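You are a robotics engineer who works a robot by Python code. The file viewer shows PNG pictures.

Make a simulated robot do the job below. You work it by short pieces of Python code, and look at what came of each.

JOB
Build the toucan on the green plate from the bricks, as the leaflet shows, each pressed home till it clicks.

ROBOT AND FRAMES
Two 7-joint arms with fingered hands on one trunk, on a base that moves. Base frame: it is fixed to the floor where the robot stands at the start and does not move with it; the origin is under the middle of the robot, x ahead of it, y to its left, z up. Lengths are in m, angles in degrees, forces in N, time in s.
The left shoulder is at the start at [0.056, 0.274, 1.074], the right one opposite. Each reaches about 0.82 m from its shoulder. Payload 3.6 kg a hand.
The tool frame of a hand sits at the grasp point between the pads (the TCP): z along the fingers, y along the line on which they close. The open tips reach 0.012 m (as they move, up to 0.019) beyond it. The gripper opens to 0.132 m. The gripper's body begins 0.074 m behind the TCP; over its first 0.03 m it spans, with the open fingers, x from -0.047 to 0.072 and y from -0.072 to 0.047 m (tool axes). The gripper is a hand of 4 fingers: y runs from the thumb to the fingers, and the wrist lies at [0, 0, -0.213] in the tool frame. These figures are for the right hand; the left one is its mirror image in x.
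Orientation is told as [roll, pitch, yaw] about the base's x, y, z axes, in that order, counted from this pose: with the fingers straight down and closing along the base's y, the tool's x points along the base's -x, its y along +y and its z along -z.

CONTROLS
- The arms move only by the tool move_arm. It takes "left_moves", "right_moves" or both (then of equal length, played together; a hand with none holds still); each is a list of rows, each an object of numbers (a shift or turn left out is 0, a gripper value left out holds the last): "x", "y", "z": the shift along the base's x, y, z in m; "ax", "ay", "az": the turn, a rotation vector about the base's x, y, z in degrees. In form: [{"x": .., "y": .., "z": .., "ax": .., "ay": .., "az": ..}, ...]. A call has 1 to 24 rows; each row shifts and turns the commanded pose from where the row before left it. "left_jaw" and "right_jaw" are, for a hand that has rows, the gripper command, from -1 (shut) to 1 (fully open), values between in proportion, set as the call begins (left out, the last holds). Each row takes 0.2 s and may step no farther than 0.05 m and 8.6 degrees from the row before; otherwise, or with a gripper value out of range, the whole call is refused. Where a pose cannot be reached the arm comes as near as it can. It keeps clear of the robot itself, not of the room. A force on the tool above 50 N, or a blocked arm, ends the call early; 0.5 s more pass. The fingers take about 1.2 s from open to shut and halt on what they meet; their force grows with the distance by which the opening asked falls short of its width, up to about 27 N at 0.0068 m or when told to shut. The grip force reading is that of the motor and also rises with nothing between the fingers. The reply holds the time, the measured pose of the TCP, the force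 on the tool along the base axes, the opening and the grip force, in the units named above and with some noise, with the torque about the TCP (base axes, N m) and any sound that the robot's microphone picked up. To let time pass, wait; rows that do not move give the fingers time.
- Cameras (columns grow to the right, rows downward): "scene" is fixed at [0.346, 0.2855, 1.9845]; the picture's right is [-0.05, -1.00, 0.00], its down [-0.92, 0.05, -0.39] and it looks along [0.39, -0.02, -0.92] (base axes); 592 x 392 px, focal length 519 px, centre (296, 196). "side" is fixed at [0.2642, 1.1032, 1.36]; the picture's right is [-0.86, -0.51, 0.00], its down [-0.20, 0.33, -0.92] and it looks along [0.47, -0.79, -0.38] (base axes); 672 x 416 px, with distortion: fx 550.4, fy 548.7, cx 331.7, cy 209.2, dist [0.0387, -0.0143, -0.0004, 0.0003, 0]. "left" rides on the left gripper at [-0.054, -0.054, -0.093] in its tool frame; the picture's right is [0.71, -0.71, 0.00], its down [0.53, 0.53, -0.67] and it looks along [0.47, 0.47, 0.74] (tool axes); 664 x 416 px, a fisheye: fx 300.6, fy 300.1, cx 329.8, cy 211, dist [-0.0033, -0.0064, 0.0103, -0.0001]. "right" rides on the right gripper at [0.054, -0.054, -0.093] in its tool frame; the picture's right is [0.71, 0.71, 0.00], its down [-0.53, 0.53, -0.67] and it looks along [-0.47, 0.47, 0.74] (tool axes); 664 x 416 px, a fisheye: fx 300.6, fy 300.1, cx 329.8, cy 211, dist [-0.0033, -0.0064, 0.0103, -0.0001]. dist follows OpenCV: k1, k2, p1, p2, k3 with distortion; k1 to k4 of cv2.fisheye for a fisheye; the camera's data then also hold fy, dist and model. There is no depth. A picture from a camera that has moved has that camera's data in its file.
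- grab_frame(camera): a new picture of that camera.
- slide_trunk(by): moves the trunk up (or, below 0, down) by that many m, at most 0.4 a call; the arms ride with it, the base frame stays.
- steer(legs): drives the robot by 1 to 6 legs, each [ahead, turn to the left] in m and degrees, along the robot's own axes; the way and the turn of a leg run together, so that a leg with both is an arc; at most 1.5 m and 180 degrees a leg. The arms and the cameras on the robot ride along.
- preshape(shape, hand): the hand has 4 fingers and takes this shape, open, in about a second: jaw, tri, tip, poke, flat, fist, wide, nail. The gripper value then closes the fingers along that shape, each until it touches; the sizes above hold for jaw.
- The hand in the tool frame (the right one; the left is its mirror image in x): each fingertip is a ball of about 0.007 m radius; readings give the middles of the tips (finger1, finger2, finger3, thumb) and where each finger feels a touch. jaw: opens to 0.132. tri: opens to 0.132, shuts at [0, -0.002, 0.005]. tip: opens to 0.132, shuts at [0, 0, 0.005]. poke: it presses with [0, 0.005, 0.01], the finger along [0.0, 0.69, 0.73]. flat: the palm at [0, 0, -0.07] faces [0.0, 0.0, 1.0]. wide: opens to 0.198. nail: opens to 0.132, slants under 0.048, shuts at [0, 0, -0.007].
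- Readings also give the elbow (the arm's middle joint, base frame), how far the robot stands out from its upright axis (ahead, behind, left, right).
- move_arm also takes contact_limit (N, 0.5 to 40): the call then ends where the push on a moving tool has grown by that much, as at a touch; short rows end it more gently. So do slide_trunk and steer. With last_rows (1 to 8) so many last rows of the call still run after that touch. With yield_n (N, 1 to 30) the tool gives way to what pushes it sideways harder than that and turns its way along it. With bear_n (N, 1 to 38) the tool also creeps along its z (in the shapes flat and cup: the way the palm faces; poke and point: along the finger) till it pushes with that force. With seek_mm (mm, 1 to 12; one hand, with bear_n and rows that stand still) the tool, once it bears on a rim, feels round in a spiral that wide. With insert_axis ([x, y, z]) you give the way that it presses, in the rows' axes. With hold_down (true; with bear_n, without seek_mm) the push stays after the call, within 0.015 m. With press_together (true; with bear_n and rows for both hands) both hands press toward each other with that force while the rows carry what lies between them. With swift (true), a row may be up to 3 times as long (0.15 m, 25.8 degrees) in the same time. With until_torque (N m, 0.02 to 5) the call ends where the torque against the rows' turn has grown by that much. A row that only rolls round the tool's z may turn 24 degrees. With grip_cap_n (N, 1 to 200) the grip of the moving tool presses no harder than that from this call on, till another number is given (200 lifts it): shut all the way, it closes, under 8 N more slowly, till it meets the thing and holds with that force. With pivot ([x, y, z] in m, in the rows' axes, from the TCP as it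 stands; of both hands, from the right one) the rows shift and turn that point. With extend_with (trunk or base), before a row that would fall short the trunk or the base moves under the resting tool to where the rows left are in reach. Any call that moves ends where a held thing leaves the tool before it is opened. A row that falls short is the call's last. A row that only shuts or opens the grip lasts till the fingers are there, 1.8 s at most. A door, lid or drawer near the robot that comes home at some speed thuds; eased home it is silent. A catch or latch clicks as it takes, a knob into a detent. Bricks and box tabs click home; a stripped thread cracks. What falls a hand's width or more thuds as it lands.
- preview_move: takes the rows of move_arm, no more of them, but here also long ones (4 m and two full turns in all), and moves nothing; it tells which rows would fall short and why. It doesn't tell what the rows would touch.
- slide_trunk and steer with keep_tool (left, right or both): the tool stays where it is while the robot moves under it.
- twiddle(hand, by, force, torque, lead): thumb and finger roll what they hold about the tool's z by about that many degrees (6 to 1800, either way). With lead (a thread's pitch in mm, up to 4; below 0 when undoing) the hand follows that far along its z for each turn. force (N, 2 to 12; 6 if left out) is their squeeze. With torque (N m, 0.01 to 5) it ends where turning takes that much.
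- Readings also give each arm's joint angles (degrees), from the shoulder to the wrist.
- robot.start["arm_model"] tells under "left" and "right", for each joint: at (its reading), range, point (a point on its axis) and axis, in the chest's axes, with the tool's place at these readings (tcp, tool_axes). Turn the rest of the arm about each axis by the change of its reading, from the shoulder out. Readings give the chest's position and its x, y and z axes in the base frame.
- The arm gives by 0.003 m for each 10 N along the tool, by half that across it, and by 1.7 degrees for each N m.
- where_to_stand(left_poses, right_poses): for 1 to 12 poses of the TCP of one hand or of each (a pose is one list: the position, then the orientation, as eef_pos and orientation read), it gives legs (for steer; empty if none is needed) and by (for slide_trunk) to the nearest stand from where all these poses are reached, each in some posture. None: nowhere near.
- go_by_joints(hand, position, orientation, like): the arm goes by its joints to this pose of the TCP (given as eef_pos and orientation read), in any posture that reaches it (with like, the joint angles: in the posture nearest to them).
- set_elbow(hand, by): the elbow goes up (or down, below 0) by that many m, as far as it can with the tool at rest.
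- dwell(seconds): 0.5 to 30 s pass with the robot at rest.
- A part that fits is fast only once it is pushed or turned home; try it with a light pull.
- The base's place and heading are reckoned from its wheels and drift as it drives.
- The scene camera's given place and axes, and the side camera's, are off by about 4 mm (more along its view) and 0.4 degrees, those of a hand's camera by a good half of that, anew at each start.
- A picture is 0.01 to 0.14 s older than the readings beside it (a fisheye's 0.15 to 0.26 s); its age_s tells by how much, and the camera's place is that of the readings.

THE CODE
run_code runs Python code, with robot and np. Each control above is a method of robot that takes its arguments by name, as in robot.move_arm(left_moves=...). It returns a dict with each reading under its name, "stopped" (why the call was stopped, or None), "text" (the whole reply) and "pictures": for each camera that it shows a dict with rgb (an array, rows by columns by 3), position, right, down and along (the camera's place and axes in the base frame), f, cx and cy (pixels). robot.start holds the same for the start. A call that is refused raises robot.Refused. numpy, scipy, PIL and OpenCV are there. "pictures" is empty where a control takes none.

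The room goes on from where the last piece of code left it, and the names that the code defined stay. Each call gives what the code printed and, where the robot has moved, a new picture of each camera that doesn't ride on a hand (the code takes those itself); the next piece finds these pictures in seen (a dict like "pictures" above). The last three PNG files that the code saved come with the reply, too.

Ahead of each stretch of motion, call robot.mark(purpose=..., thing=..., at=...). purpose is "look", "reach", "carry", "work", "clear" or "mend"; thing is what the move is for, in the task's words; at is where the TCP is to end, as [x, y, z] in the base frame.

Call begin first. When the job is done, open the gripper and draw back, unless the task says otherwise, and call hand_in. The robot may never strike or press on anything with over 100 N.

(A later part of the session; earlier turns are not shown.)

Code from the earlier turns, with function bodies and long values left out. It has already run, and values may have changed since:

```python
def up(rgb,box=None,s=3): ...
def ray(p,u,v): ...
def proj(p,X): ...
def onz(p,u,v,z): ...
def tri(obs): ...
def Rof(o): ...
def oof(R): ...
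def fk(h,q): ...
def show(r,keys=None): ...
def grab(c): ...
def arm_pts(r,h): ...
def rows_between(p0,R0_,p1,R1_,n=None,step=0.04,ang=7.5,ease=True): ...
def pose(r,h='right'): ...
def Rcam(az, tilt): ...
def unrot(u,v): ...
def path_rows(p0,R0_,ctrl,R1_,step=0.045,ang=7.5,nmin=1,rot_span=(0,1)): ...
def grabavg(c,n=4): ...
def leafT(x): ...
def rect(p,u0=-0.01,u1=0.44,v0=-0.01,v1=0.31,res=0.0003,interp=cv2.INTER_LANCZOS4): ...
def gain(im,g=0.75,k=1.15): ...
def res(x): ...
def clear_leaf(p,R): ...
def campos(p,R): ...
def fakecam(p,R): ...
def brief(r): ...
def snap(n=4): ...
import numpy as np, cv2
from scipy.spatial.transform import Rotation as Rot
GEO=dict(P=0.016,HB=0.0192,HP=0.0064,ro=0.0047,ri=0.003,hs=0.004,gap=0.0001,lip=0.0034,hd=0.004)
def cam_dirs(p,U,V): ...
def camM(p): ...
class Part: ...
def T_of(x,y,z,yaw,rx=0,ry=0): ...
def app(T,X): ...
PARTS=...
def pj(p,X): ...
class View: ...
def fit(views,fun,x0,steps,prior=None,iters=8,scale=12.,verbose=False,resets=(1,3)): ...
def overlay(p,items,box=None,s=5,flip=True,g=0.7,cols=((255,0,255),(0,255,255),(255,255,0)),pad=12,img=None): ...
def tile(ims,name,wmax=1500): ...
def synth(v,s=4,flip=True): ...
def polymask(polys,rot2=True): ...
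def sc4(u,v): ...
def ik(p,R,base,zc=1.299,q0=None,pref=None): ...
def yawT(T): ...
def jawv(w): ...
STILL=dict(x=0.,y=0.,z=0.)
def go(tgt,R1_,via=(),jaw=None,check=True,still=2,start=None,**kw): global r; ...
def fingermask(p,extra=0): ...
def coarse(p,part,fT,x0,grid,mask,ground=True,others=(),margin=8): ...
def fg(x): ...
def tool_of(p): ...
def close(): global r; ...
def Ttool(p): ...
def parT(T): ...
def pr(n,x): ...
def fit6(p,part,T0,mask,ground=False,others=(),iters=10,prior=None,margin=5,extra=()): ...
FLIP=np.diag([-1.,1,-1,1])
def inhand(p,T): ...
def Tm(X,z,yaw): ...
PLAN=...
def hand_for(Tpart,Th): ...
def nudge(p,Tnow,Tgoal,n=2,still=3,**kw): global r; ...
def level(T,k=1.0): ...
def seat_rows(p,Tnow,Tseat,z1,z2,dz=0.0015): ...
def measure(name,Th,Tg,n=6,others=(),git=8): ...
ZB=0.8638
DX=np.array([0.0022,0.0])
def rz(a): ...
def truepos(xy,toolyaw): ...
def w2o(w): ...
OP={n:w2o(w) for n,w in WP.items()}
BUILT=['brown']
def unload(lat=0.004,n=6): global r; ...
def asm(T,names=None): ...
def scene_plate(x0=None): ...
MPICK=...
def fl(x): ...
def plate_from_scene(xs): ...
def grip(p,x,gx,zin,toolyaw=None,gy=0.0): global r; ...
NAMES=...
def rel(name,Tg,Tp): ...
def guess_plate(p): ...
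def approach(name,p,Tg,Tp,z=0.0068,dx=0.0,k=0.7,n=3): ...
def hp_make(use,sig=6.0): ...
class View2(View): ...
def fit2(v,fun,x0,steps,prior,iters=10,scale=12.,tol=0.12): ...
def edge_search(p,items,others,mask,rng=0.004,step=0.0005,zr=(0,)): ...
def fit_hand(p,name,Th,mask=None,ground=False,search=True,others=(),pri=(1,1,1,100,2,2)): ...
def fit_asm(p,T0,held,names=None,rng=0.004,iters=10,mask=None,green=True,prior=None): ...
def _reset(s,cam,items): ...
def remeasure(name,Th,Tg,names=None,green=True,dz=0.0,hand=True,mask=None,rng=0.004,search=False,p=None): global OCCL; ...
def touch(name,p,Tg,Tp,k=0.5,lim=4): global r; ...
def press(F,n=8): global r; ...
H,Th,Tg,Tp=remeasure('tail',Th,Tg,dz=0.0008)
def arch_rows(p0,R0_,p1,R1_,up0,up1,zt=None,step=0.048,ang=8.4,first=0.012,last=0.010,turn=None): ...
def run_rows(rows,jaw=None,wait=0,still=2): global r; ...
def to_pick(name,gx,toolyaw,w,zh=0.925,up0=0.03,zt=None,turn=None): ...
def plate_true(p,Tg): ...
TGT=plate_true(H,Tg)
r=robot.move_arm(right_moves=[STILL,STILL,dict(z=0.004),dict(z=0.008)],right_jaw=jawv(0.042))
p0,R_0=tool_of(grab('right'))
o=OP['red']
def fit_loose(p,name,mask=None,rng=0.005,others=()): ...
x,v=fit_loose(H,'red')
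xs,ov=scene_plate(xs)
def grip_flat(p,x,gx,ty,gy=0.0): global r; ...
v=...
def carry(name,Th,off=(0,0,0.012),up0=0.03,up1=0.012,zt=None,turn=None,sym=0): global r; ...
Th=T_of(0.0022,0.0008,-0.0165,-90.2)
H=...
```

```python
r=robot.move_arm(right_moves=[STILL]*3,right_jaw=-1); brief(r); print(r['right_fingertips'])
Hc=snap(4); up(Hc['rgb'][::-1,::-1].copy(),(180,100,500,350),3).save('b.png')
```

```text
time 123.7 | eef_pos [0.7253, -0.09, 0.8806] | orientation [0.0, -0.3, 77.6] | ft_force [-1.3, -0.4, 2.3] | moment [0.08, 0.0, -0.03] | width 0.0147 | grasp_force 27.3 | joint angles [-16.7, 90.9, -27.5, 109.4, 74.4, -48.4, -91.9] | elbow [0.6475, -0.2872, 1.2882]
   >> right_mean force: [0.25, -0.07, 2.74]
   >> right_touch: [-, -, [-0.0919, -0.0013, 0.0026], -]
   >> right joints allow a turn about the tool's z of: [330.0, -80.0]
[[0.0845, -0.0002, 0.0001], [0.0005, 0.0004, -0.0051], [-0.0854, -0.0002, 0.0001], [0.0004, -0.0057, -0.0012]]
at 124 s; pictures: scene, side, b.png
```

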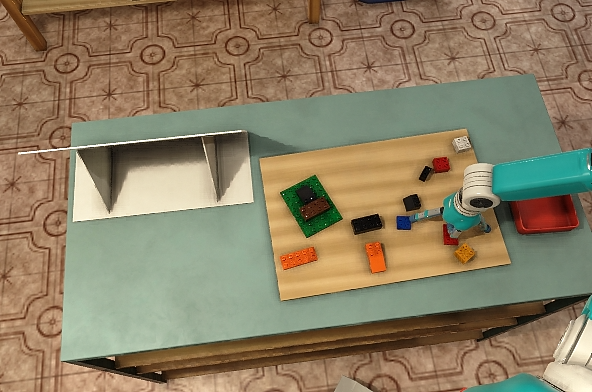

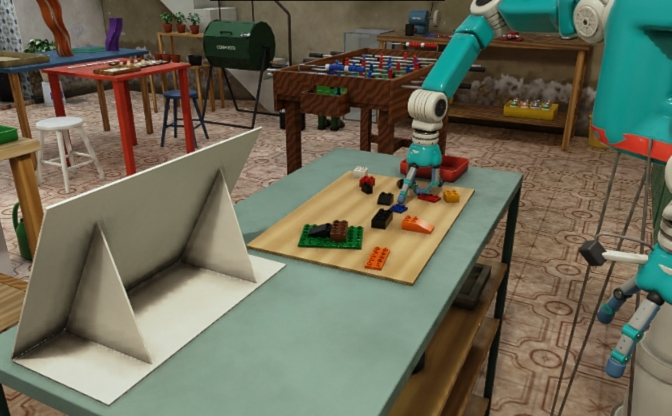

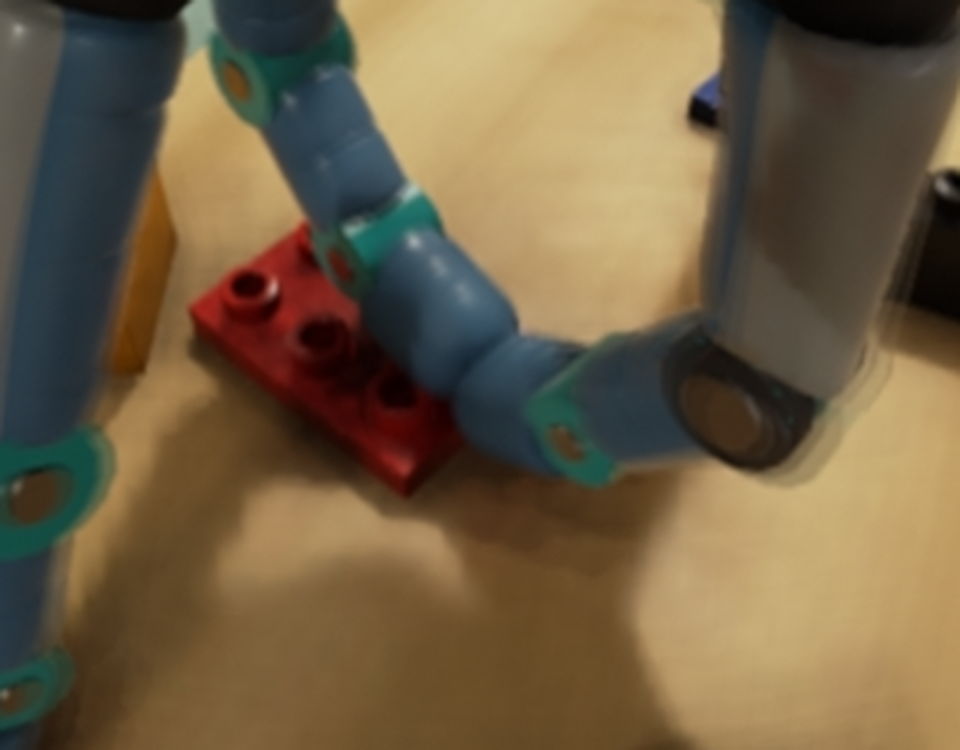

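```python
robot.mark(purpose='mend',thing=NAMES['red'],at=[0.705,-0.086,0.91])
r=robot.move_arm(right_moves=[dict(z=0.006),dict(z=0.012)]); brief(r)
r=robot.move_arm(right_moves=[dict(z=0.008,x=-0.004),dict(z=0.006,x=-0.006,y=0.001),dict(x=-0.004,y=0.001)]+[STILL]*3,right_jaw=jawv(0.062)); brief(r); print(r['right_fingertips'])
H=snap(6); up(H['rgb'][::-1,::-1].copy(),None,2).save('a.png')
```

```text
time 125.2 | eef_pos [0.7242, -0.0894, 0.8971] | orientation [0.0, -0.2, 77.6] | ft_force [-0.3, -0.7, -0.2] | moment [0.01, -0.03, -0.02] | width 0.0002 | grasp_force 27.3 | joint angles [-18.5, 94.9, -26.0, 111.7, 77.1, -47.2, -91.3] | elbow [0.6483, -0.2858, 1.3124]
   >> right joints allow a turn about the tool's z of: [310.0, -80.0]
time 126.7 | eef_pos [0.7094, -0.0879, 0.9115] | orientation [0.0, -0.2, 77.6] | ft_force [-0.6, 0.2, 0.0] | moment [0.0, 0.01, 0.05] | width 0.0617 | grasp_force 0.1 | joint angles [-20.9, 98.8, -24.8, 116.2, 76.9, -45.4, -87.3] | elbow [0.648, -0.2853, 1.3325]
   >> right_mean force: [-0.1, -0.03, 0.01]
   >> right joints allow a turn about the tool's z of: [300.0, -80.0]
[[0.0918, 0.0002, -0.0064], [0.0001, 0.0378, 0.0049], [-0.0955, -0.0005, -0.0087], [-0.0006, -0.0382, 0.0057]]
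at 127 s; pictures: scene, side, a.png
```

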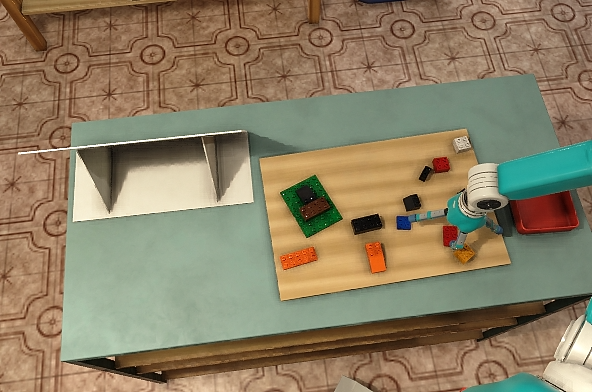

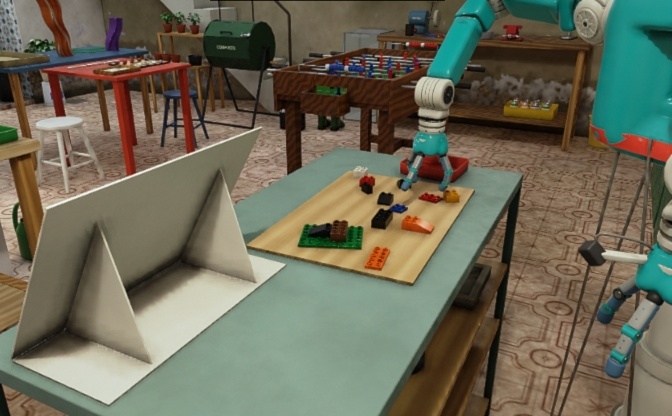

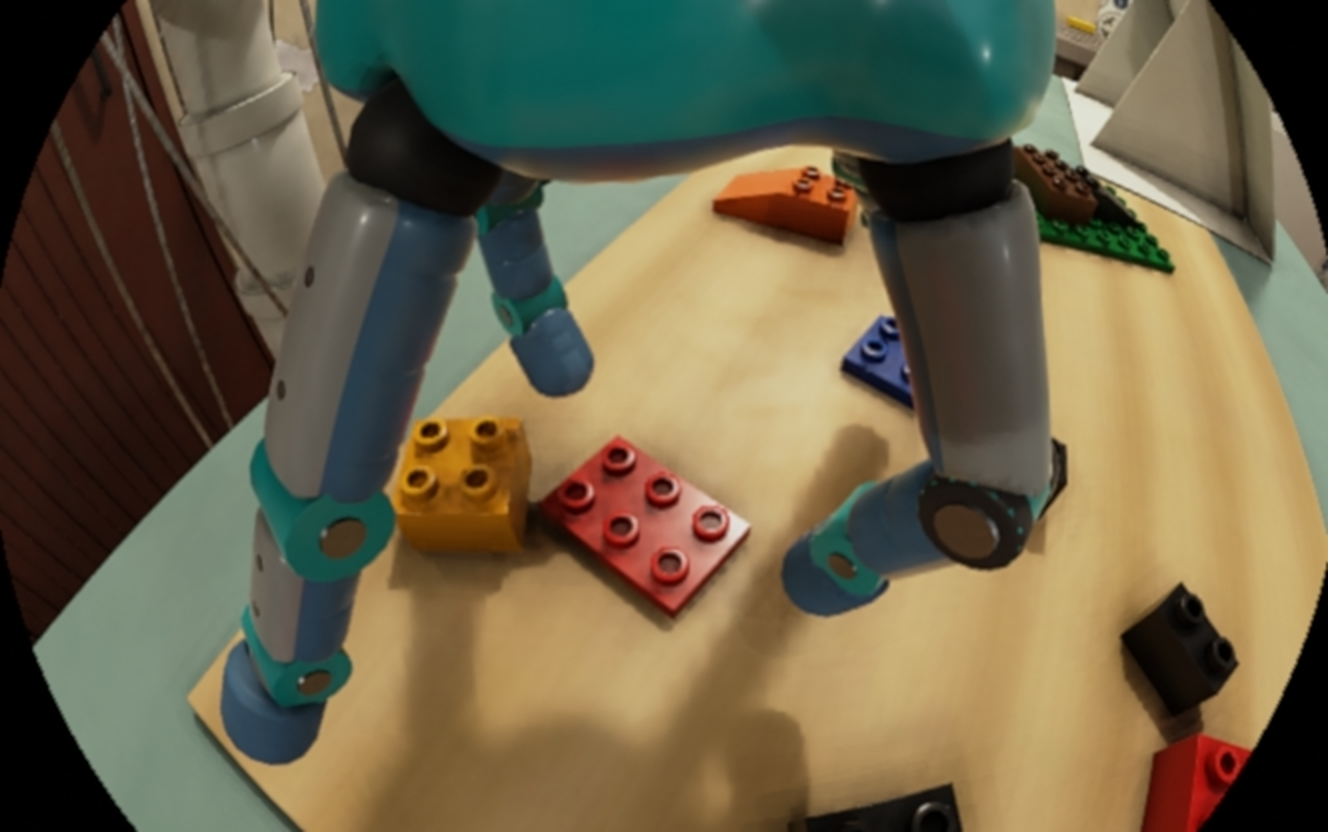

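```python
MP2=polymask([[(310,0),(1062,0),(1050,120),(1040,190),(1072,480),(1000,575),(890,600),(830,620),(778,580),(790,535),(860,480),(925,455),(865,230),(810,160),(640,190),(555,190),(565,290),(600,370),(560,402),(510,360),(480,250),(400,500),(330,760),(240,775),(210,700),(235,460),(320,170),(345,110)]])
ty=oof(tool_of(H)[1])[2]
c=np.mean([onz(H,*unrot(*uv),ZB+0.0109) for uv in [(576,493),(618,457),(710,521),(669,565)]],0)
OP['red']=np.r_[truepos(c,ty),-13.0]
x,v=fit_loose(H,'red',mask=MP2); xy,vy=fit_loose(H,'yellow',mask=MP2)
OP['yellow']=np.r_[truepos(xy,ty),xy[3]]
tile([overlay(H,[(PARTS['red'],T_of(*x)),(PARTS['yellow'],T_of(*xy))],s=5)],'a.png')
def dist_to(part,xp,pt):
    q=rz(-xp[3])@(np.array(pt)-xp[:2]); return np.linalg.norm(np.maximum(np.abs(q)-part.half(),0))
for gy in(0,0.003,0.005,0.007):
    print(gy,[round(dist_to(PARTS['yellow'],xy,x[:2]+rz(x[3])@[-d,gy]),4) for d in(0.031,0.036,0.046,0.055)])
```

```text
red [700.35 -83.27 863.5 ] [-7.61]
(0.409, 5, 0.03) 0.331 vs guess [-0.3  0.6] 5.4
yellow [ 655.71 -104.3   863.63] [-55.34]
(0.308, 5, 0.1) 0.349 vs guess [-1.3  0.8] 0.3
0 [np.float64(0.0098), np.float64(0.0061), np.float64(0.007), np.float64(0.013)]
0.003 [np.float64(0.0119), np.float64(0.0085), np.float64(0.0092), np.float64(0.0152)]
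0.005 [np.float64(0.0132), np.float64(0.0103), np.float64(0.0109), np.float64(0.0167)]
0.007 [np.float64(0.0147), np.float64(0.0121), np.float64(0.0126), np.float64(0.0182)]
at 127 s; pictures: a.png
```

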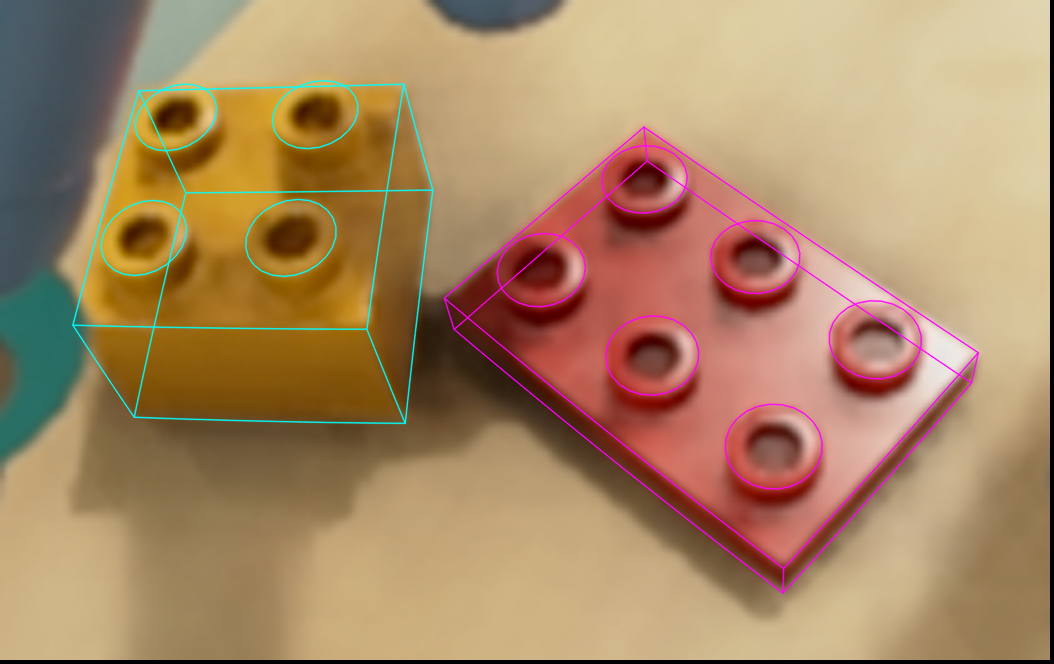

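```python
def grip_flat(p,x,gx,ty,gy=0.0,w=None):
    global r
    g=x[:2]+rz(x[3])@[gx,gy]-rz(ty)@(DX+[0,0.0004]); p0,R_0=tool_of(p); z1=ZB+0.0225
    rows=path_rows(p0,R_0,[[g[0],g[1],p0[2]-0.003],[g[0],g[1],z1]],Rof([0,0,ty]),step=0.012)
    kw={} if w is None else dict(right_jaw=jawv(w))
    r=robot.move_arm(right_moves=rows+[dict(z=-0.002)]*6,contact_limit=3,**kw); brief(r); print(r['right_fingertips'])
robot.mark(purpose='reach',thing=NAMES['red'],at=[0.701,-0.079,0.881])
grip_flat(H,x,0,x[3]+90,gy=0.0063,w=0.058)
zt_=tool_of(grab('right'))[0][2]; print(zt_)
if zt_<ZB+0.020:
    r=robot.move_arm(right_moves=[STILL]*8,right_jaw=-1,grip_cap_n=6,bear_n=3); brief(r); print(r['right_fingertips'])
Hc=snap(6); up(Hc['rgb'][::-1,::-1].copy(),(180,100,500,350),4).save('b.png')
```

```text
time 129.3 | eef_pos [0.7007, -0.0806, 0.8807] | orientation [-0.1, -0.1, 82.6] | ft_force [0.1, 0.4, 2.1] | moment [0.06, 0.12, -0.03] | width 0.0572 | grasp_force 0.1 | joint angles [-16.6, 90.8, -28.4, 114.3, 69.5, -49.5, -90.0] | elbow [0.6455, -0.2885, 1.2886]
   >> right_touch: [-, [0.0011, 0.0344, 0.0134], -, -]
   >> right joints allow a turn about the tool's z of: [320.0, -80.0]
   >> stopped in row 9 (right hand): the force on the tool changed by as much as was asked; the commanded pose now lies on the row's line, as far along as the tool got
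[[0.0958, 0.0003, -0.0097], [0.0002, 0.0339, 0.0047], [-0.0923, -0.0005, -0.0065], [0.0003, -0.0358, 0.0057]]
0.8800829169888967
time 131.8 | eef_pos [0.7019, -0.0822, 0.8825] | orientation [-0.3, -0.1, 82.6] | ft_force [-1.0, -1.6, 5.5] | moment [0.01, 0.01, 0.02] | width 0.0426 | grasp_force 4.9 | joint angles [-16.7, 91.1, -28.3, 114.6, 69.5, -49.5, -89.9] | elbow [0.6456, -0.2903, 1.2914]
   >> right_mean force: [-0.33, -0.26, 3.96]
   >> right_touch: [-, [-0.0003, 0.0258, 0.0078], -, [0.0006, -0.0212, 0.0079]]
   >> right joints allow a turn about the tool's z of: [320.0, -80.0]
[[0.0821, 0.0, 0.0014], [-0.0003, 0.0289, 0.005], [-0.0872, -0.0008, -0.0021], [-0.0004, -0.0239, 0.0052]]
at 132 s; pictures: scene, side, b.png
```

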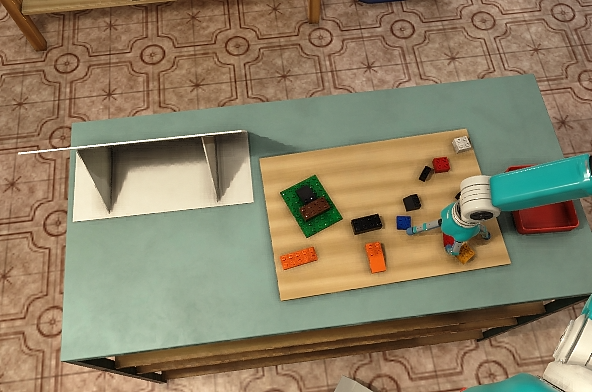

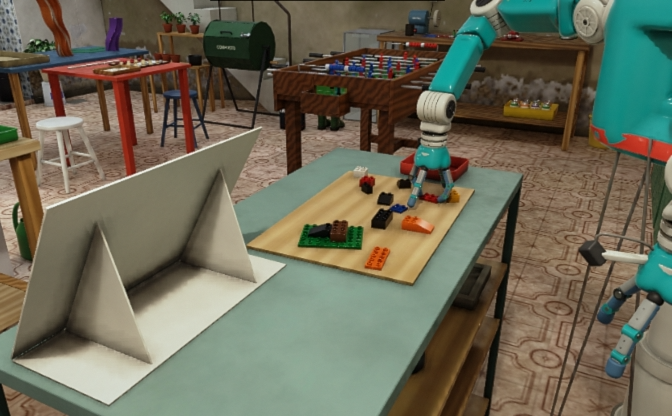

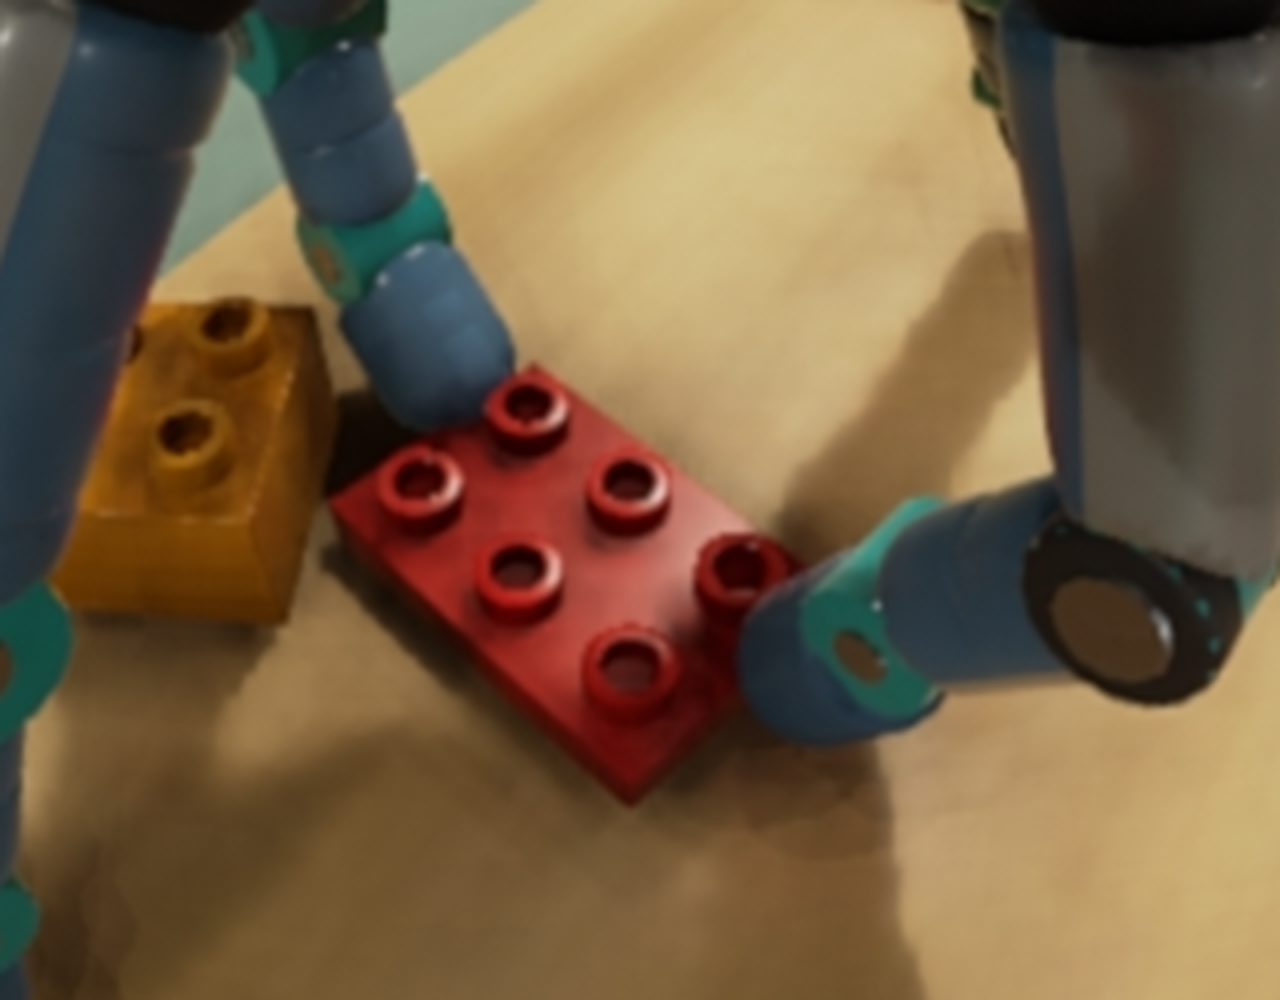

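```python
r=robot.move_arm(right_moves=[STILL]*5,bear_n=10); brief(r); print(r['right_fingertips'])
Hc=snap(6); Th,v=fit_hand(Hc,'red',T_of(-0.0035,0.002,-0.017,-90.2),ground=True)
tile([overlay(Hc,[(PARTS['red'],Ttool(Hc)@FLIP@Th)],s=6,pad=30)],'b.png')
```

```text
time 132.9 | eef_pos [0.702, -0.0819, 0.882] | orientation [-0.3, -0.1, 82.6] | ft_force [0.4, -1.0, 9.9] | moment [-0.02, 0.06, -0.01] | width 0.0426 | grasp_force 4.9 | joint angles [-16.7, 91.0, -28.3, 114.4, 69.4, -49.5, -90.0] | elbow [0.6462, -0.2864, 1.2903]
   >> right_mean force: [-0.62, -1.21, 8.12]
   >> right_touch: [-, [0.0, 0.0255, 0.0066], -, [0.0003, -0.0215, 0.0076]]
   >> right joints allow a turn about the tool's z of: [330.0, -80.0]
[[0.0821, 0.0, 0.0014], [-0.0007, 0.0288, 0.0032], [-0.0872, -0.0008, -0.0021], [-0.0004, -0.0239, 0.0052]]
in hand [ -4.05   2.47 -17.73] [-89.85   0.03   0.26]
   cost (0.507, 5, 0.07) sd [0.11 0.12 0.18 0.17 0.32 0.27]
at 133 s; pictures: scene, side, b.png
```

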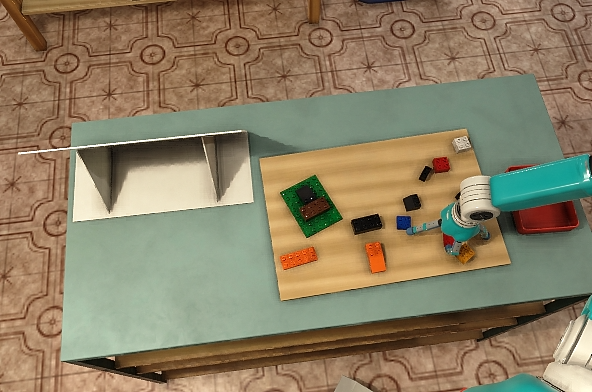

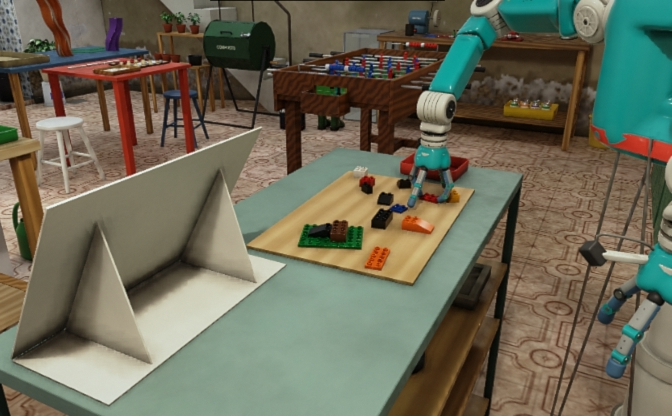

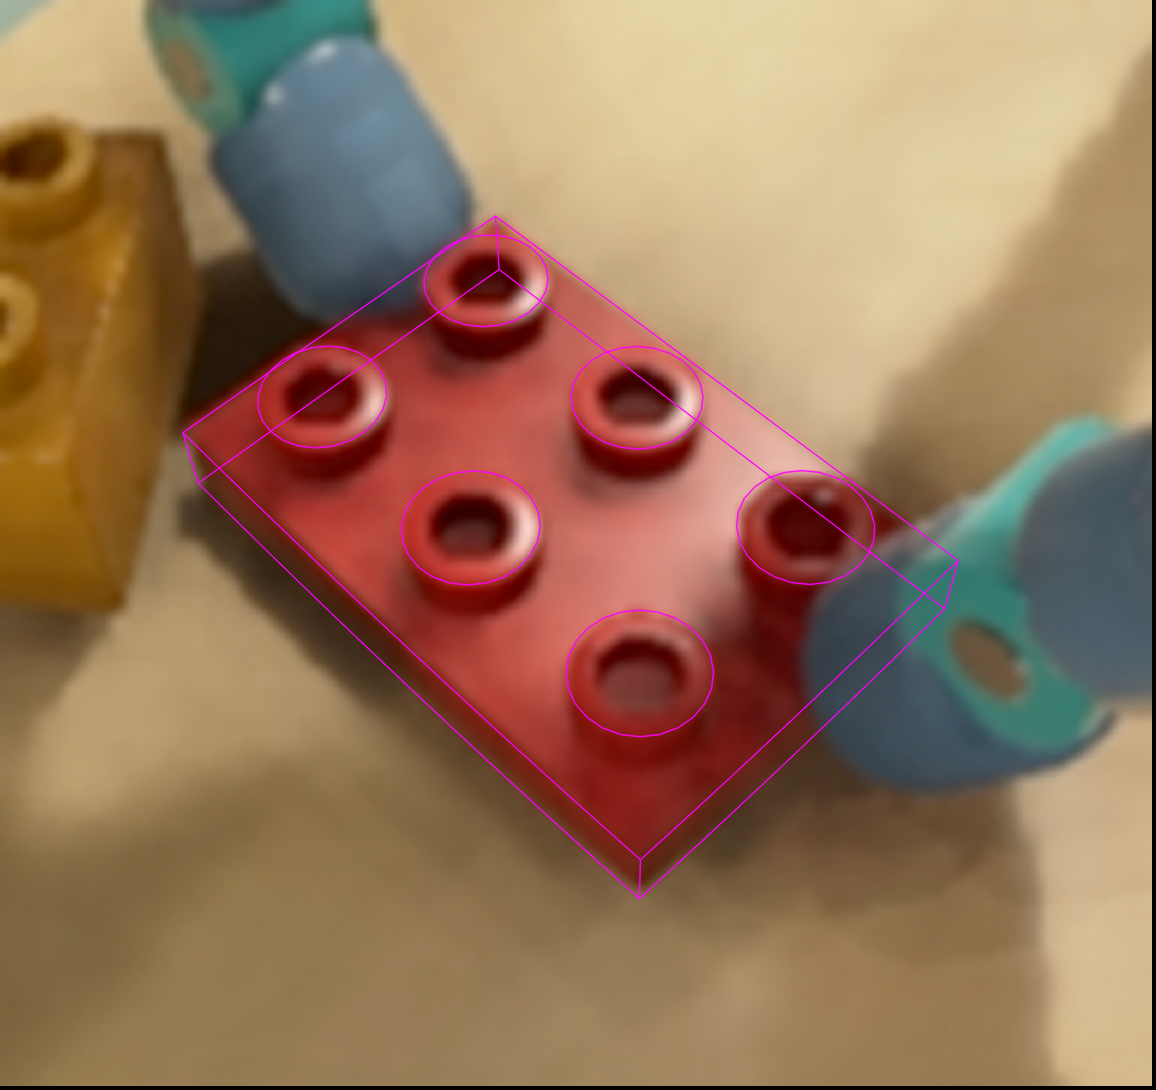

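```python
robot.mark(purpose='carry',thing=NAMES['red'],at=[0.79,0.22,0.907])
r=robot.move_arm(right_moves=[dict(z=0.003),dict(z=0.004),dict(z=0.006),dict(z=0.008),STILL,STILL]); brief(r); print(r['right_fingertips'])
Hc=snap(6); up(Hc['rgb'][::-1,::-1].copy(),(180,100,500,350),3).save('a.png')
Th,v=fit_hand(Hc,'red',T_of(0,0,-0.0008,0)@Th)
tile([overlay(Hc,[(PARTS['red'],Ttool(Hc)@FLIP@Th)],s=5,pad=30)],'b.png')
```

```text
time 134.5 | eef_pos [0.702, -0.0817, 0.8968] | orientation [-0.2, -0.1, 82.6] | ft_force [-0.1, -0.1, 1.4] | moment [0.02, 0.01, 0.02] | width 0.0235 | grasp_force 0.2 | joint angles [-18.2, 94.7, -26.9, 116.5, 71.7, -48.2, -89.3] | elbow [0.6494, -0.2866, 1.31]
   >> right_mean force: [-0.64, 0.15, -0.6]
   >> right joints allow a turn about the tool's z of: [310.0, -80.0]
   >> stopped in row 6 (right hand): the held thing left the tool; the commanded pose is now the measured one
[[0.0952, 0.0002, -0.0092], [0.0003, 0.0198, 0.005], [-0.0962, 0.0002, -0.0084], [0.0004, -0.0168, 0.0042]]
in hand [ -6.79   6.41 -19.23] [-90.48  -0.12  -2.94]
   cost (0.862, 10, 0.65) sd [0.19 0.27 0.41 0.36 0.63 0.56]
at 135 s; pictures: scene, side, a.png, b.png
```

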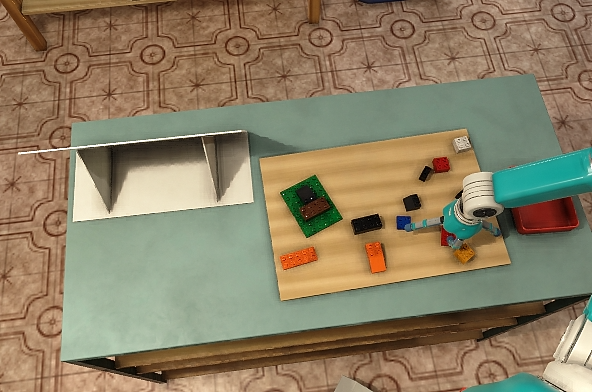

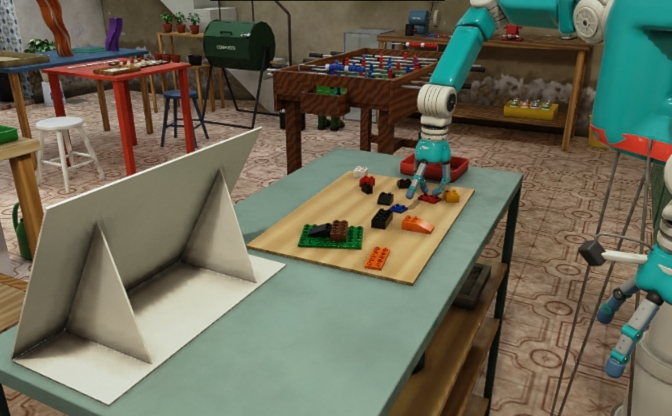

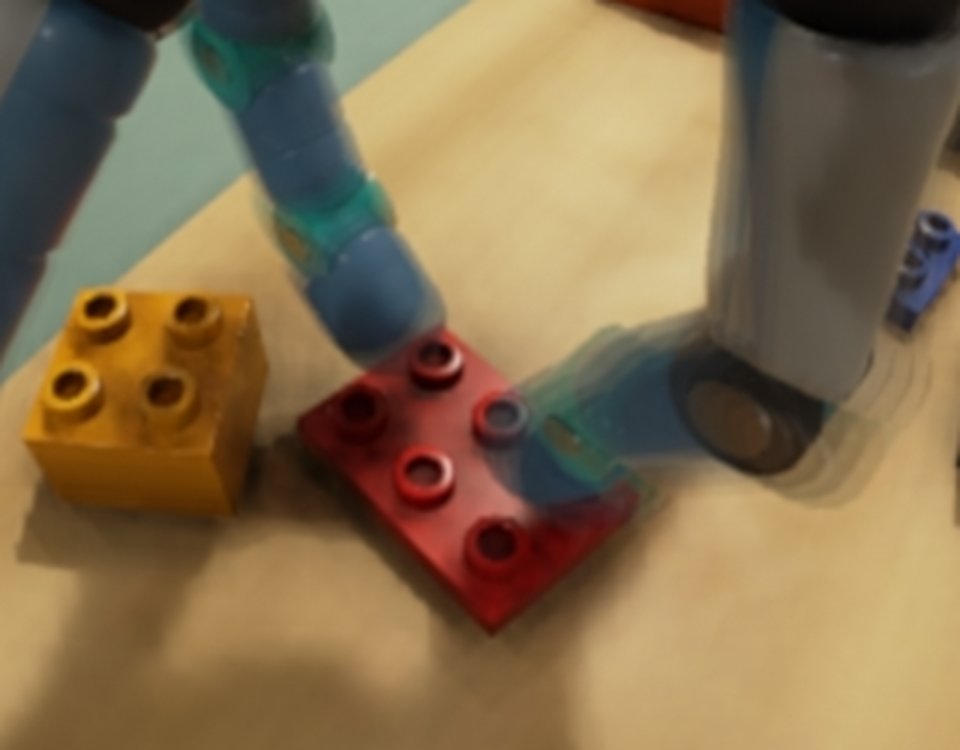

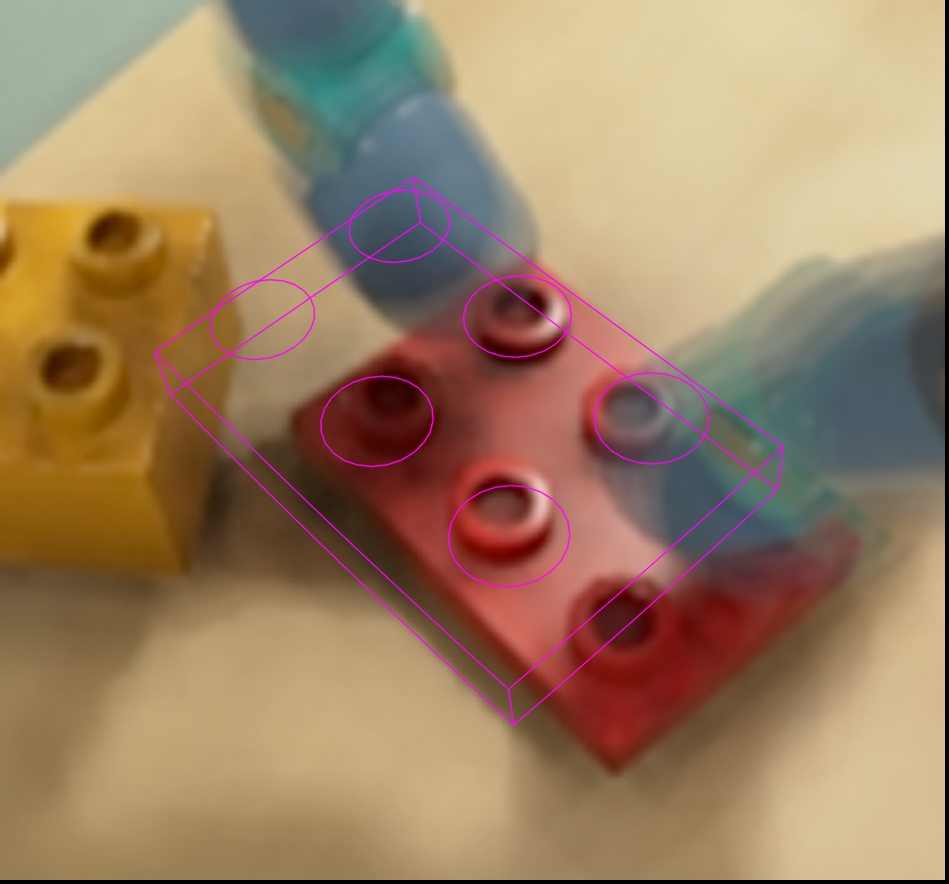

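```python
robot.mark(purpose='mend',thing=NAMES['red'],at=[0.709,-0.083,0.875])
p0,R_0=tool_of(grab('right'))
r=robot.move_arm(right_moves=path_rows(p0,R_0,[[p0[0],p0[1],0.92],[0.709,-0.083,0.925]],Rof([0,0,-7.6]),ang=8.4,rot_span=(0.1,1))); brief(r)
r=robot.preshape(shape='nail',hand='right'); brief(r); print(r['right_fingertips'])
r=robot.move_arm(right_moves=[dict(z=-0.003)]*4+[STILL]*3,right_jaw=jawv(0.042)); brief(r); print(r['right_fingertips'])
H=snap(6); up(H['rgb'][::-1,::-1].copy(),None,2).save('a.png')
```

```text
time 138.1 | eef_pos [0.7082, -0.0845, 0.925] | orientation [0.2, 0.1, -7.7] | ft_force [-0.4, 0.3, 0.4] | moment [0.01, 0.0, 0.05] | width 0.0 | grasp_force 6.1 | joint angles [-27.2, 99.0, -16.2, 117.6, 77.8, -47.6, -2.1] | elbow [0.6437, -0.2887, 1.3392]
   >> right joints allow a turn about the tool's z of: [180.0, -170.0]
time 139.0 | eef_pos [0.7074, -0.0829, 0.9241] | orientation [0.2, 0.1, -7.6] | ft_force [0.1, 0.7, -1.1] | moment [0.01, -0.02, 0.04] | width 0.1321 | grasp_force 0.1 | joint angles [-26.8, 98.7, -16.3, 117.4, 77.7, -47.9, -2.3] | elbow [0.6454, -0.2863, 1.3338]
[[0.0942, -0.0005, -0.0069], [-0.0004, 0.0697, 0.0063], [-0.094, 0.0005, -0.0068], [0.0001, -0.0687, 0.0069]]
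time 140.9 | eef_pos [0.7079, -0.0821, 0.913] | orientation [0.2, 0.1, -7.6] | ft_force [-0.6, 1.1, 0.2] | moment [0.02, -0.01, 0.01] | width 0.0476 | grasp_force 0.1 | joint angles [-24.7, 95.4, -18.0, 116.4, 75.4, -49.7, -2.6] | elbow [0.6446, -0.2924, 1.3192]
   >> right_mean force: [0.31, 0.06, 0.17]
   >> right joints allow a turn about the tool's z of: [220.0, -170.0]
[[0.0978, 0.0002, -0.0099], [-0.0002, 0.027, -0.0062], [-0.094, 0.0005, -0.0068], [-0.0001, -0.0326, -0.0025]]
at 141 s; pictures: scene, side, a.png
```

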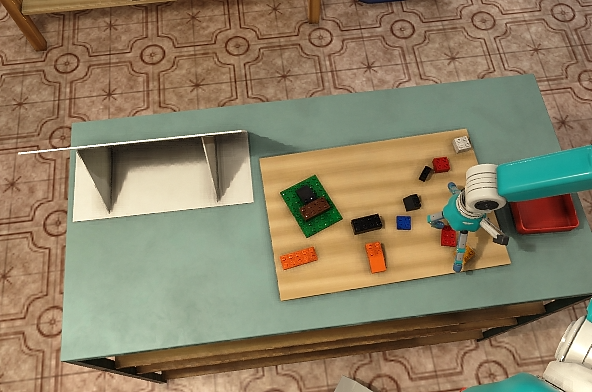

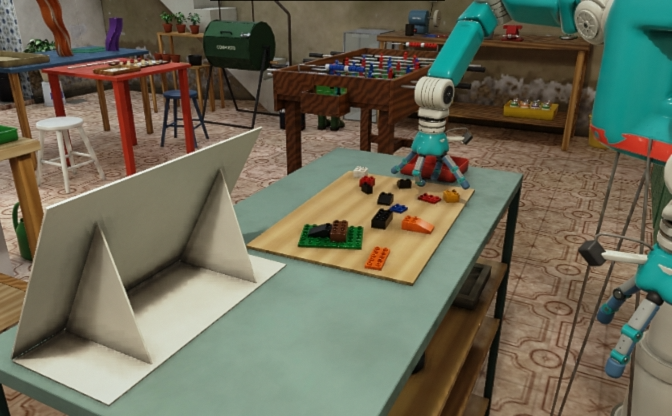

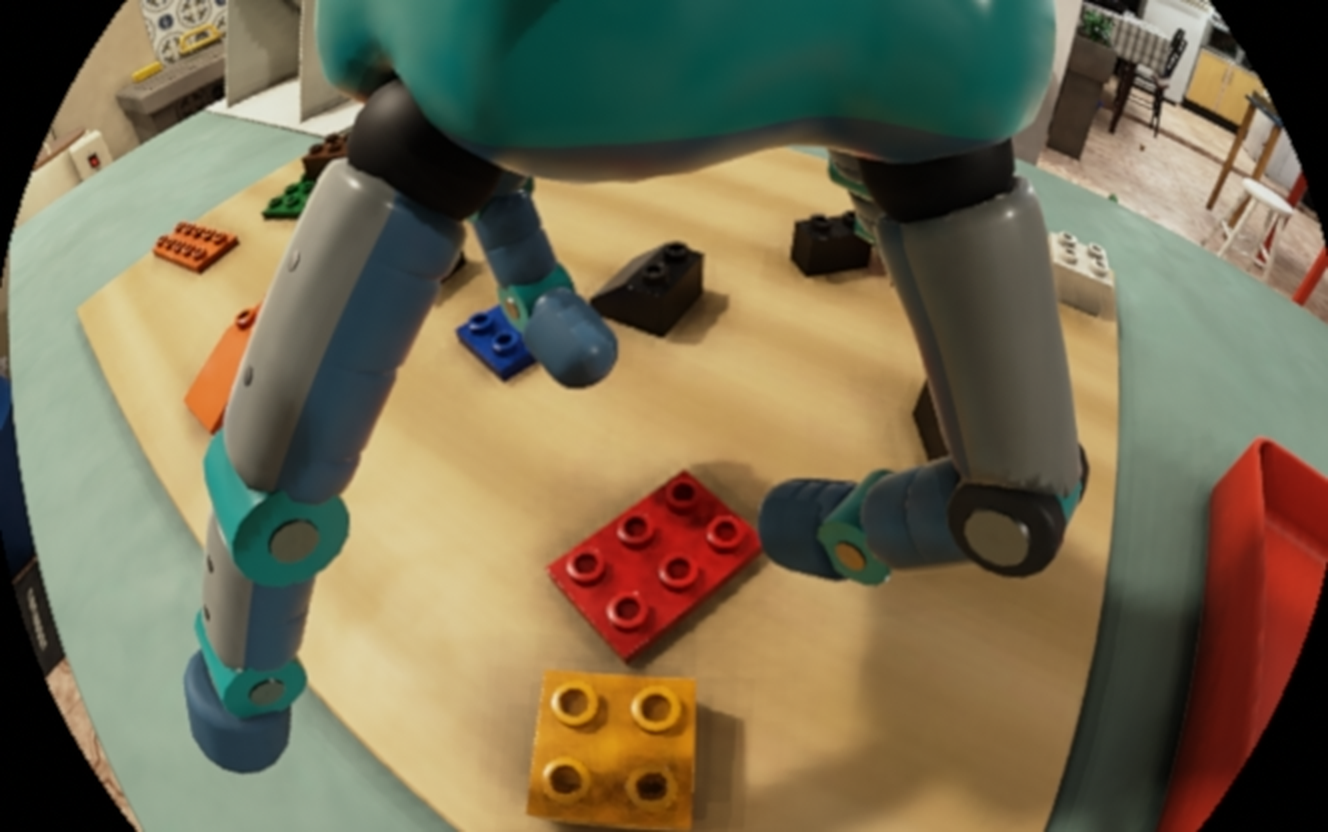

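```python
MN=polymask([[(310,0),(1062,0),(1050,120),(1040,190),(1092,480),(1030,582),(890,590),(800,580),(750,530),(770,480),(870,462),(940,450),(870,230),(810,160),(640,190),(545,190),(575,280),(625,350),(580,395),(510,345),(470,250),(350,500),(300,770),(220,780),(178,700),(200,460),(320,170),(345,110)]])
r=robot.dwell(seconds=0.5); brief(r); print(r['right_fingertips'])
H=snap(6); ty=oof(tool_of(H)[1])[2]
c=np.mean([onz(H,*unrot(*uv),ZB+0.0109) for uv in [(584,566),(627,609),(682,491),(724,532)]],0)
OP['red']=np.r_[truepos(c,ty),-7.6]
x,v=fit_loose(H,'red',mask=MN)
def nail_down(p,x,gx,ty):
    global r
    g=x[:2]+rz(x[3])@[gx,0]-rz(ty)@(DX+[0,0.0004]); p0,R_0=tool_of(p); z1=ZB+0.0135
    rows=path_rows(p0,R_0,[[g[0],g[1],p0[2]-0.012],[g[0],g[1],z1]],Rof([0,0,ty]),step=0.012)
    r=robot.move_arm(right_moves=rows+[dict(z=-0.002)]*8,contact_limit=3); brief(r); print(r['right_fingertips'])
robot.mark(purpose='reach',thing=NAMES['red'],at=[0.708,-0.083,0.87])
nail_down(H,x,0.008,x[3])
Hc=snap(6); print(tool_of(Hc)[0]); up(Hc['rgb'][::-1,::-1].copy(),(90,100,560,400),3).save('a.png')
```

```text
time 141.4 | eef_pos [0.7079, -0.0821, 0.913] | orientation [0.2, 0.1, -7.6] | ft_force [0.3, -0.1, -0.6] | moment [-0.03, 0.01, 0.0] | width 0.0451 | grasp_force 0.0 | joint angles [-24.7, 95.4, -18.0, 116.4, 75.4, -49.7, -2.6] | elbow [0.6446, -0.2924, 1.3192]
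   >> right_mean force: [-0.11, 0.07, -0.3]
[[0.0947, 0.0, -0.0082], [-0.0002, 0.027, -0.0062], [-0.094, 0.0005, -0.0068], [0.0, -0.0308, -0.0064]]
red [704.3  -83.39 863.7 ] [-11.03]
(0.331, 3, 0.08) 0.421 vs guess [ 0.3 -0.1] -3.4
time 144.7 | eef_pos [0.7098, -0.0857, 0.868] | orientation [0.1, -0.2, -10.8] | ft_force [0.0, 0.4, 2.8] | moment [0.05, 0.02, 0.01] | width 0.0411 | grasp_force 0.0 | joint angles [-19.3, 85.5, -23.5, 110.8, 68.2, -52.8, -1.0] | elbow [0.6343, -0.3005, 1.2642]
   >> right_touch: [-, [0.0006, 0.0241, 0.0005], -, [0.0012, -0.027, 0.0001]]
   >> right joints allow a turn about the tool's z of: [320.0, -170.0]
   >> stopped in row 11 (right hand): the force on the tool changed by as much as was asked; the commanded pose now lies on the row's line, as far along as the tool got
[[0.096, -0.0003, -0.0089], [-0.0002, 0.027, -0.0062], [-0.0962, -0.0004, -0.0089], [-0.0001, -0.0283, -0.0072]]
[ 0.71   -0.0847  0.8689]
at 145 s; pictures: scene, side, a.png
```

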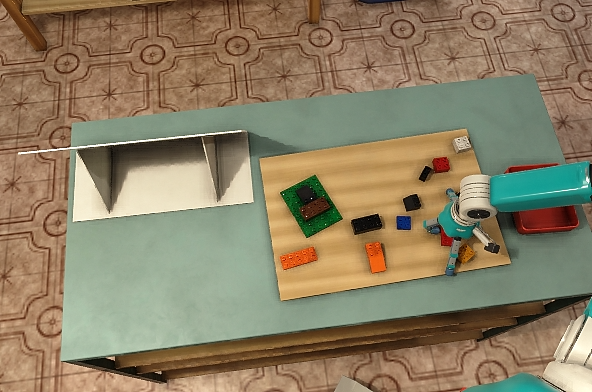

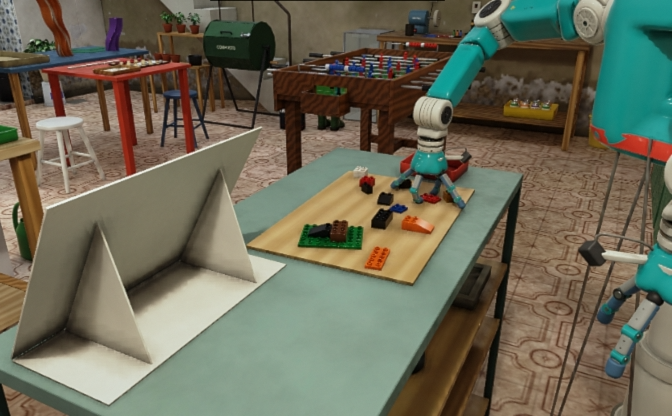

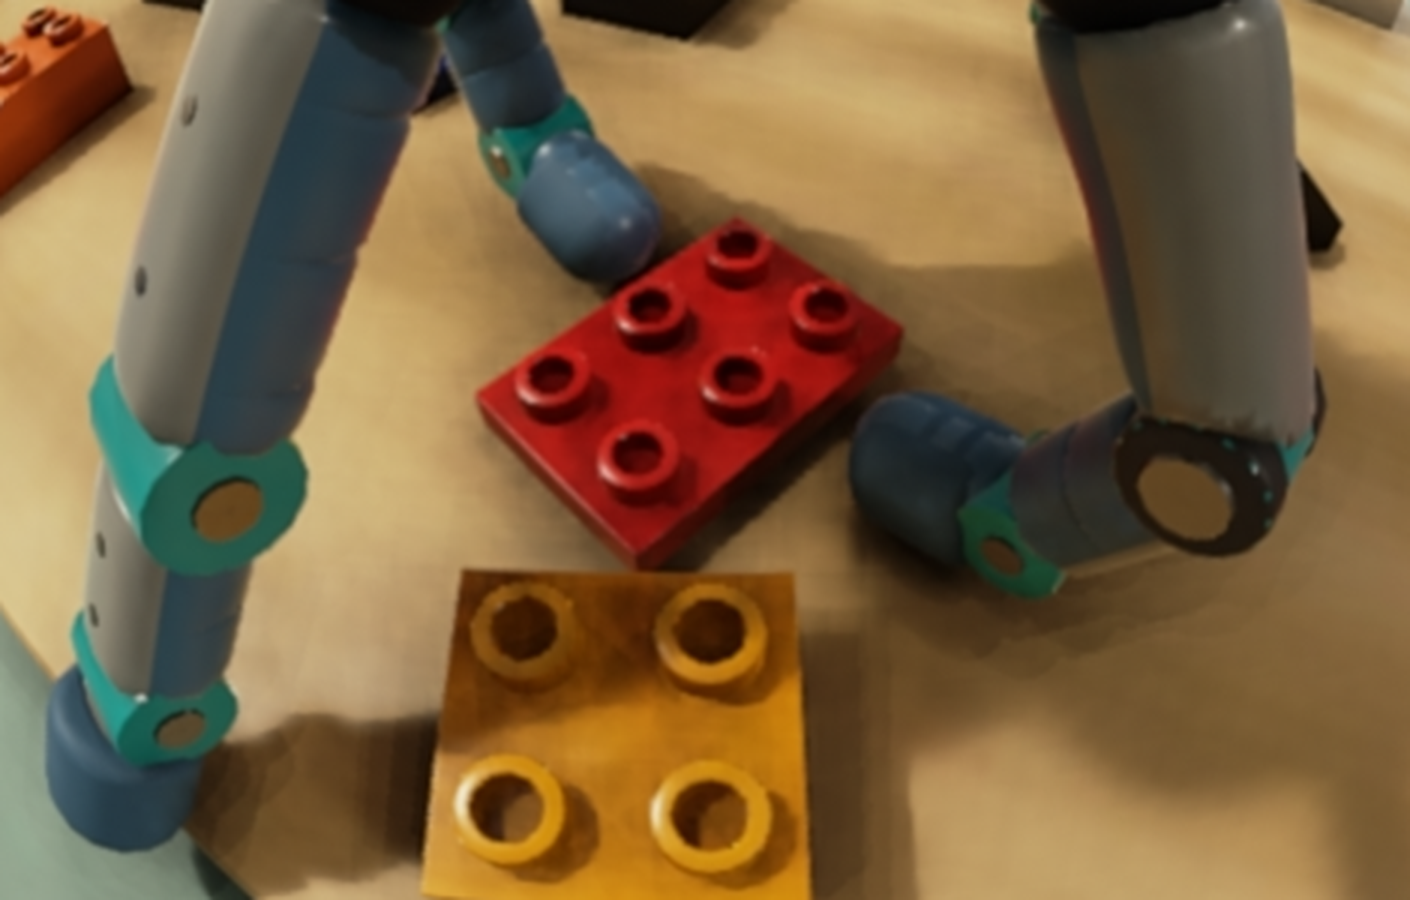

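```python
r=robot.move_arm(right_moves=[STILL]*8,right_jaw=-1,grip_cap_n=5,bear_n=3); brief(r); print(r['right_fingertips'])
Hc=snap(4); ims=[np.array(up(Hc['rgb'][::-1,::-1].copy(),(180,100,500,350),3))]
if 0.022<r['right_width']<0.036 and r['right_grasp_force']>2:
    robot.mark(purpose='carry',thing=NAMES['red'],at=[0.797,0.223,0.895])
    r=robot.move_arm(right_moves=[dict(z=0.004),dict(z=0.007),dict(z=0.008),dict(z=0.008),STILL,STILL]); brief(r); print(r['right_fingertips'])
    H=snap(6); ims.append(np.array(up(H['rgb'][::-1,::-1].copy(),(180,100,500,350),3)))
tile(ims,'a.png',1950)
```

```text
time 146.8 | eef_pos [0.7098, -0.0862, 0.8679] | orientation [0.1, -0.3, -10.9] | ft_force [0.1, 0.3, 4.8] | moment [-0.02, -0.01, 0.05] | width 0.0284 | grasp_force 4.9 | joint angles [-19.3, 85.6, -23.4, 111.0, 68.2, -52.8, -0.8] | elbow [0.6333, -0.3014, 1.264]
   >> right_mean force: [0.08, 0.12, 3.29]
   >> right_touch: [[0.0921, 0.0007, -0.0002], [-0.0003, 0.0151, -0.0062], [-0.091, 0.0002, 0.0013], [0.0004, -0.0165, -0.0061]]
   >> right joints allow a turn about the tool's z of: [320.0, -180.0]
[[0.0922, 0.0006, -0.005], [-0.0007, 0.0206, -0.0072], [-0.0916, 0.0, -0.0041], [-0.0002, -0.0207, -0.0071]]
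time 148.2 | eef_pos [0.7079, -0.0861, 0.893] | orientation [0.0, -0.2, -10.9] | ft_force [-0.5, 0.7, 0.0] | moment [0.04, 0.03, 0.02] | width 0.0275 | grasp_force 4.8 | joint angles [-22.3, 90.8, -20.4, 114.2, 71.8, -51.5, 0.3] | elbow [0.6394, -0.2949, 1.2945]
   >> right_mean force: [-0.08, 0.47, -0.14]
   >> right_touch: [-, [0.0004, 0.0144, -0.002], -, [0.0003, -0.017, -0.002]]
   >> right joints allow a turn about the tool's z of: [220.0, -170.0]
[[0.0869, -0.0002, -0.0016], [0.0005, 0.0183, -0.0079], [-0.0873, 0.0, -0.0021], [-0.0002, -0.0207, -0.0071]]
at 148 s; pictures: scene, side, a.png
```

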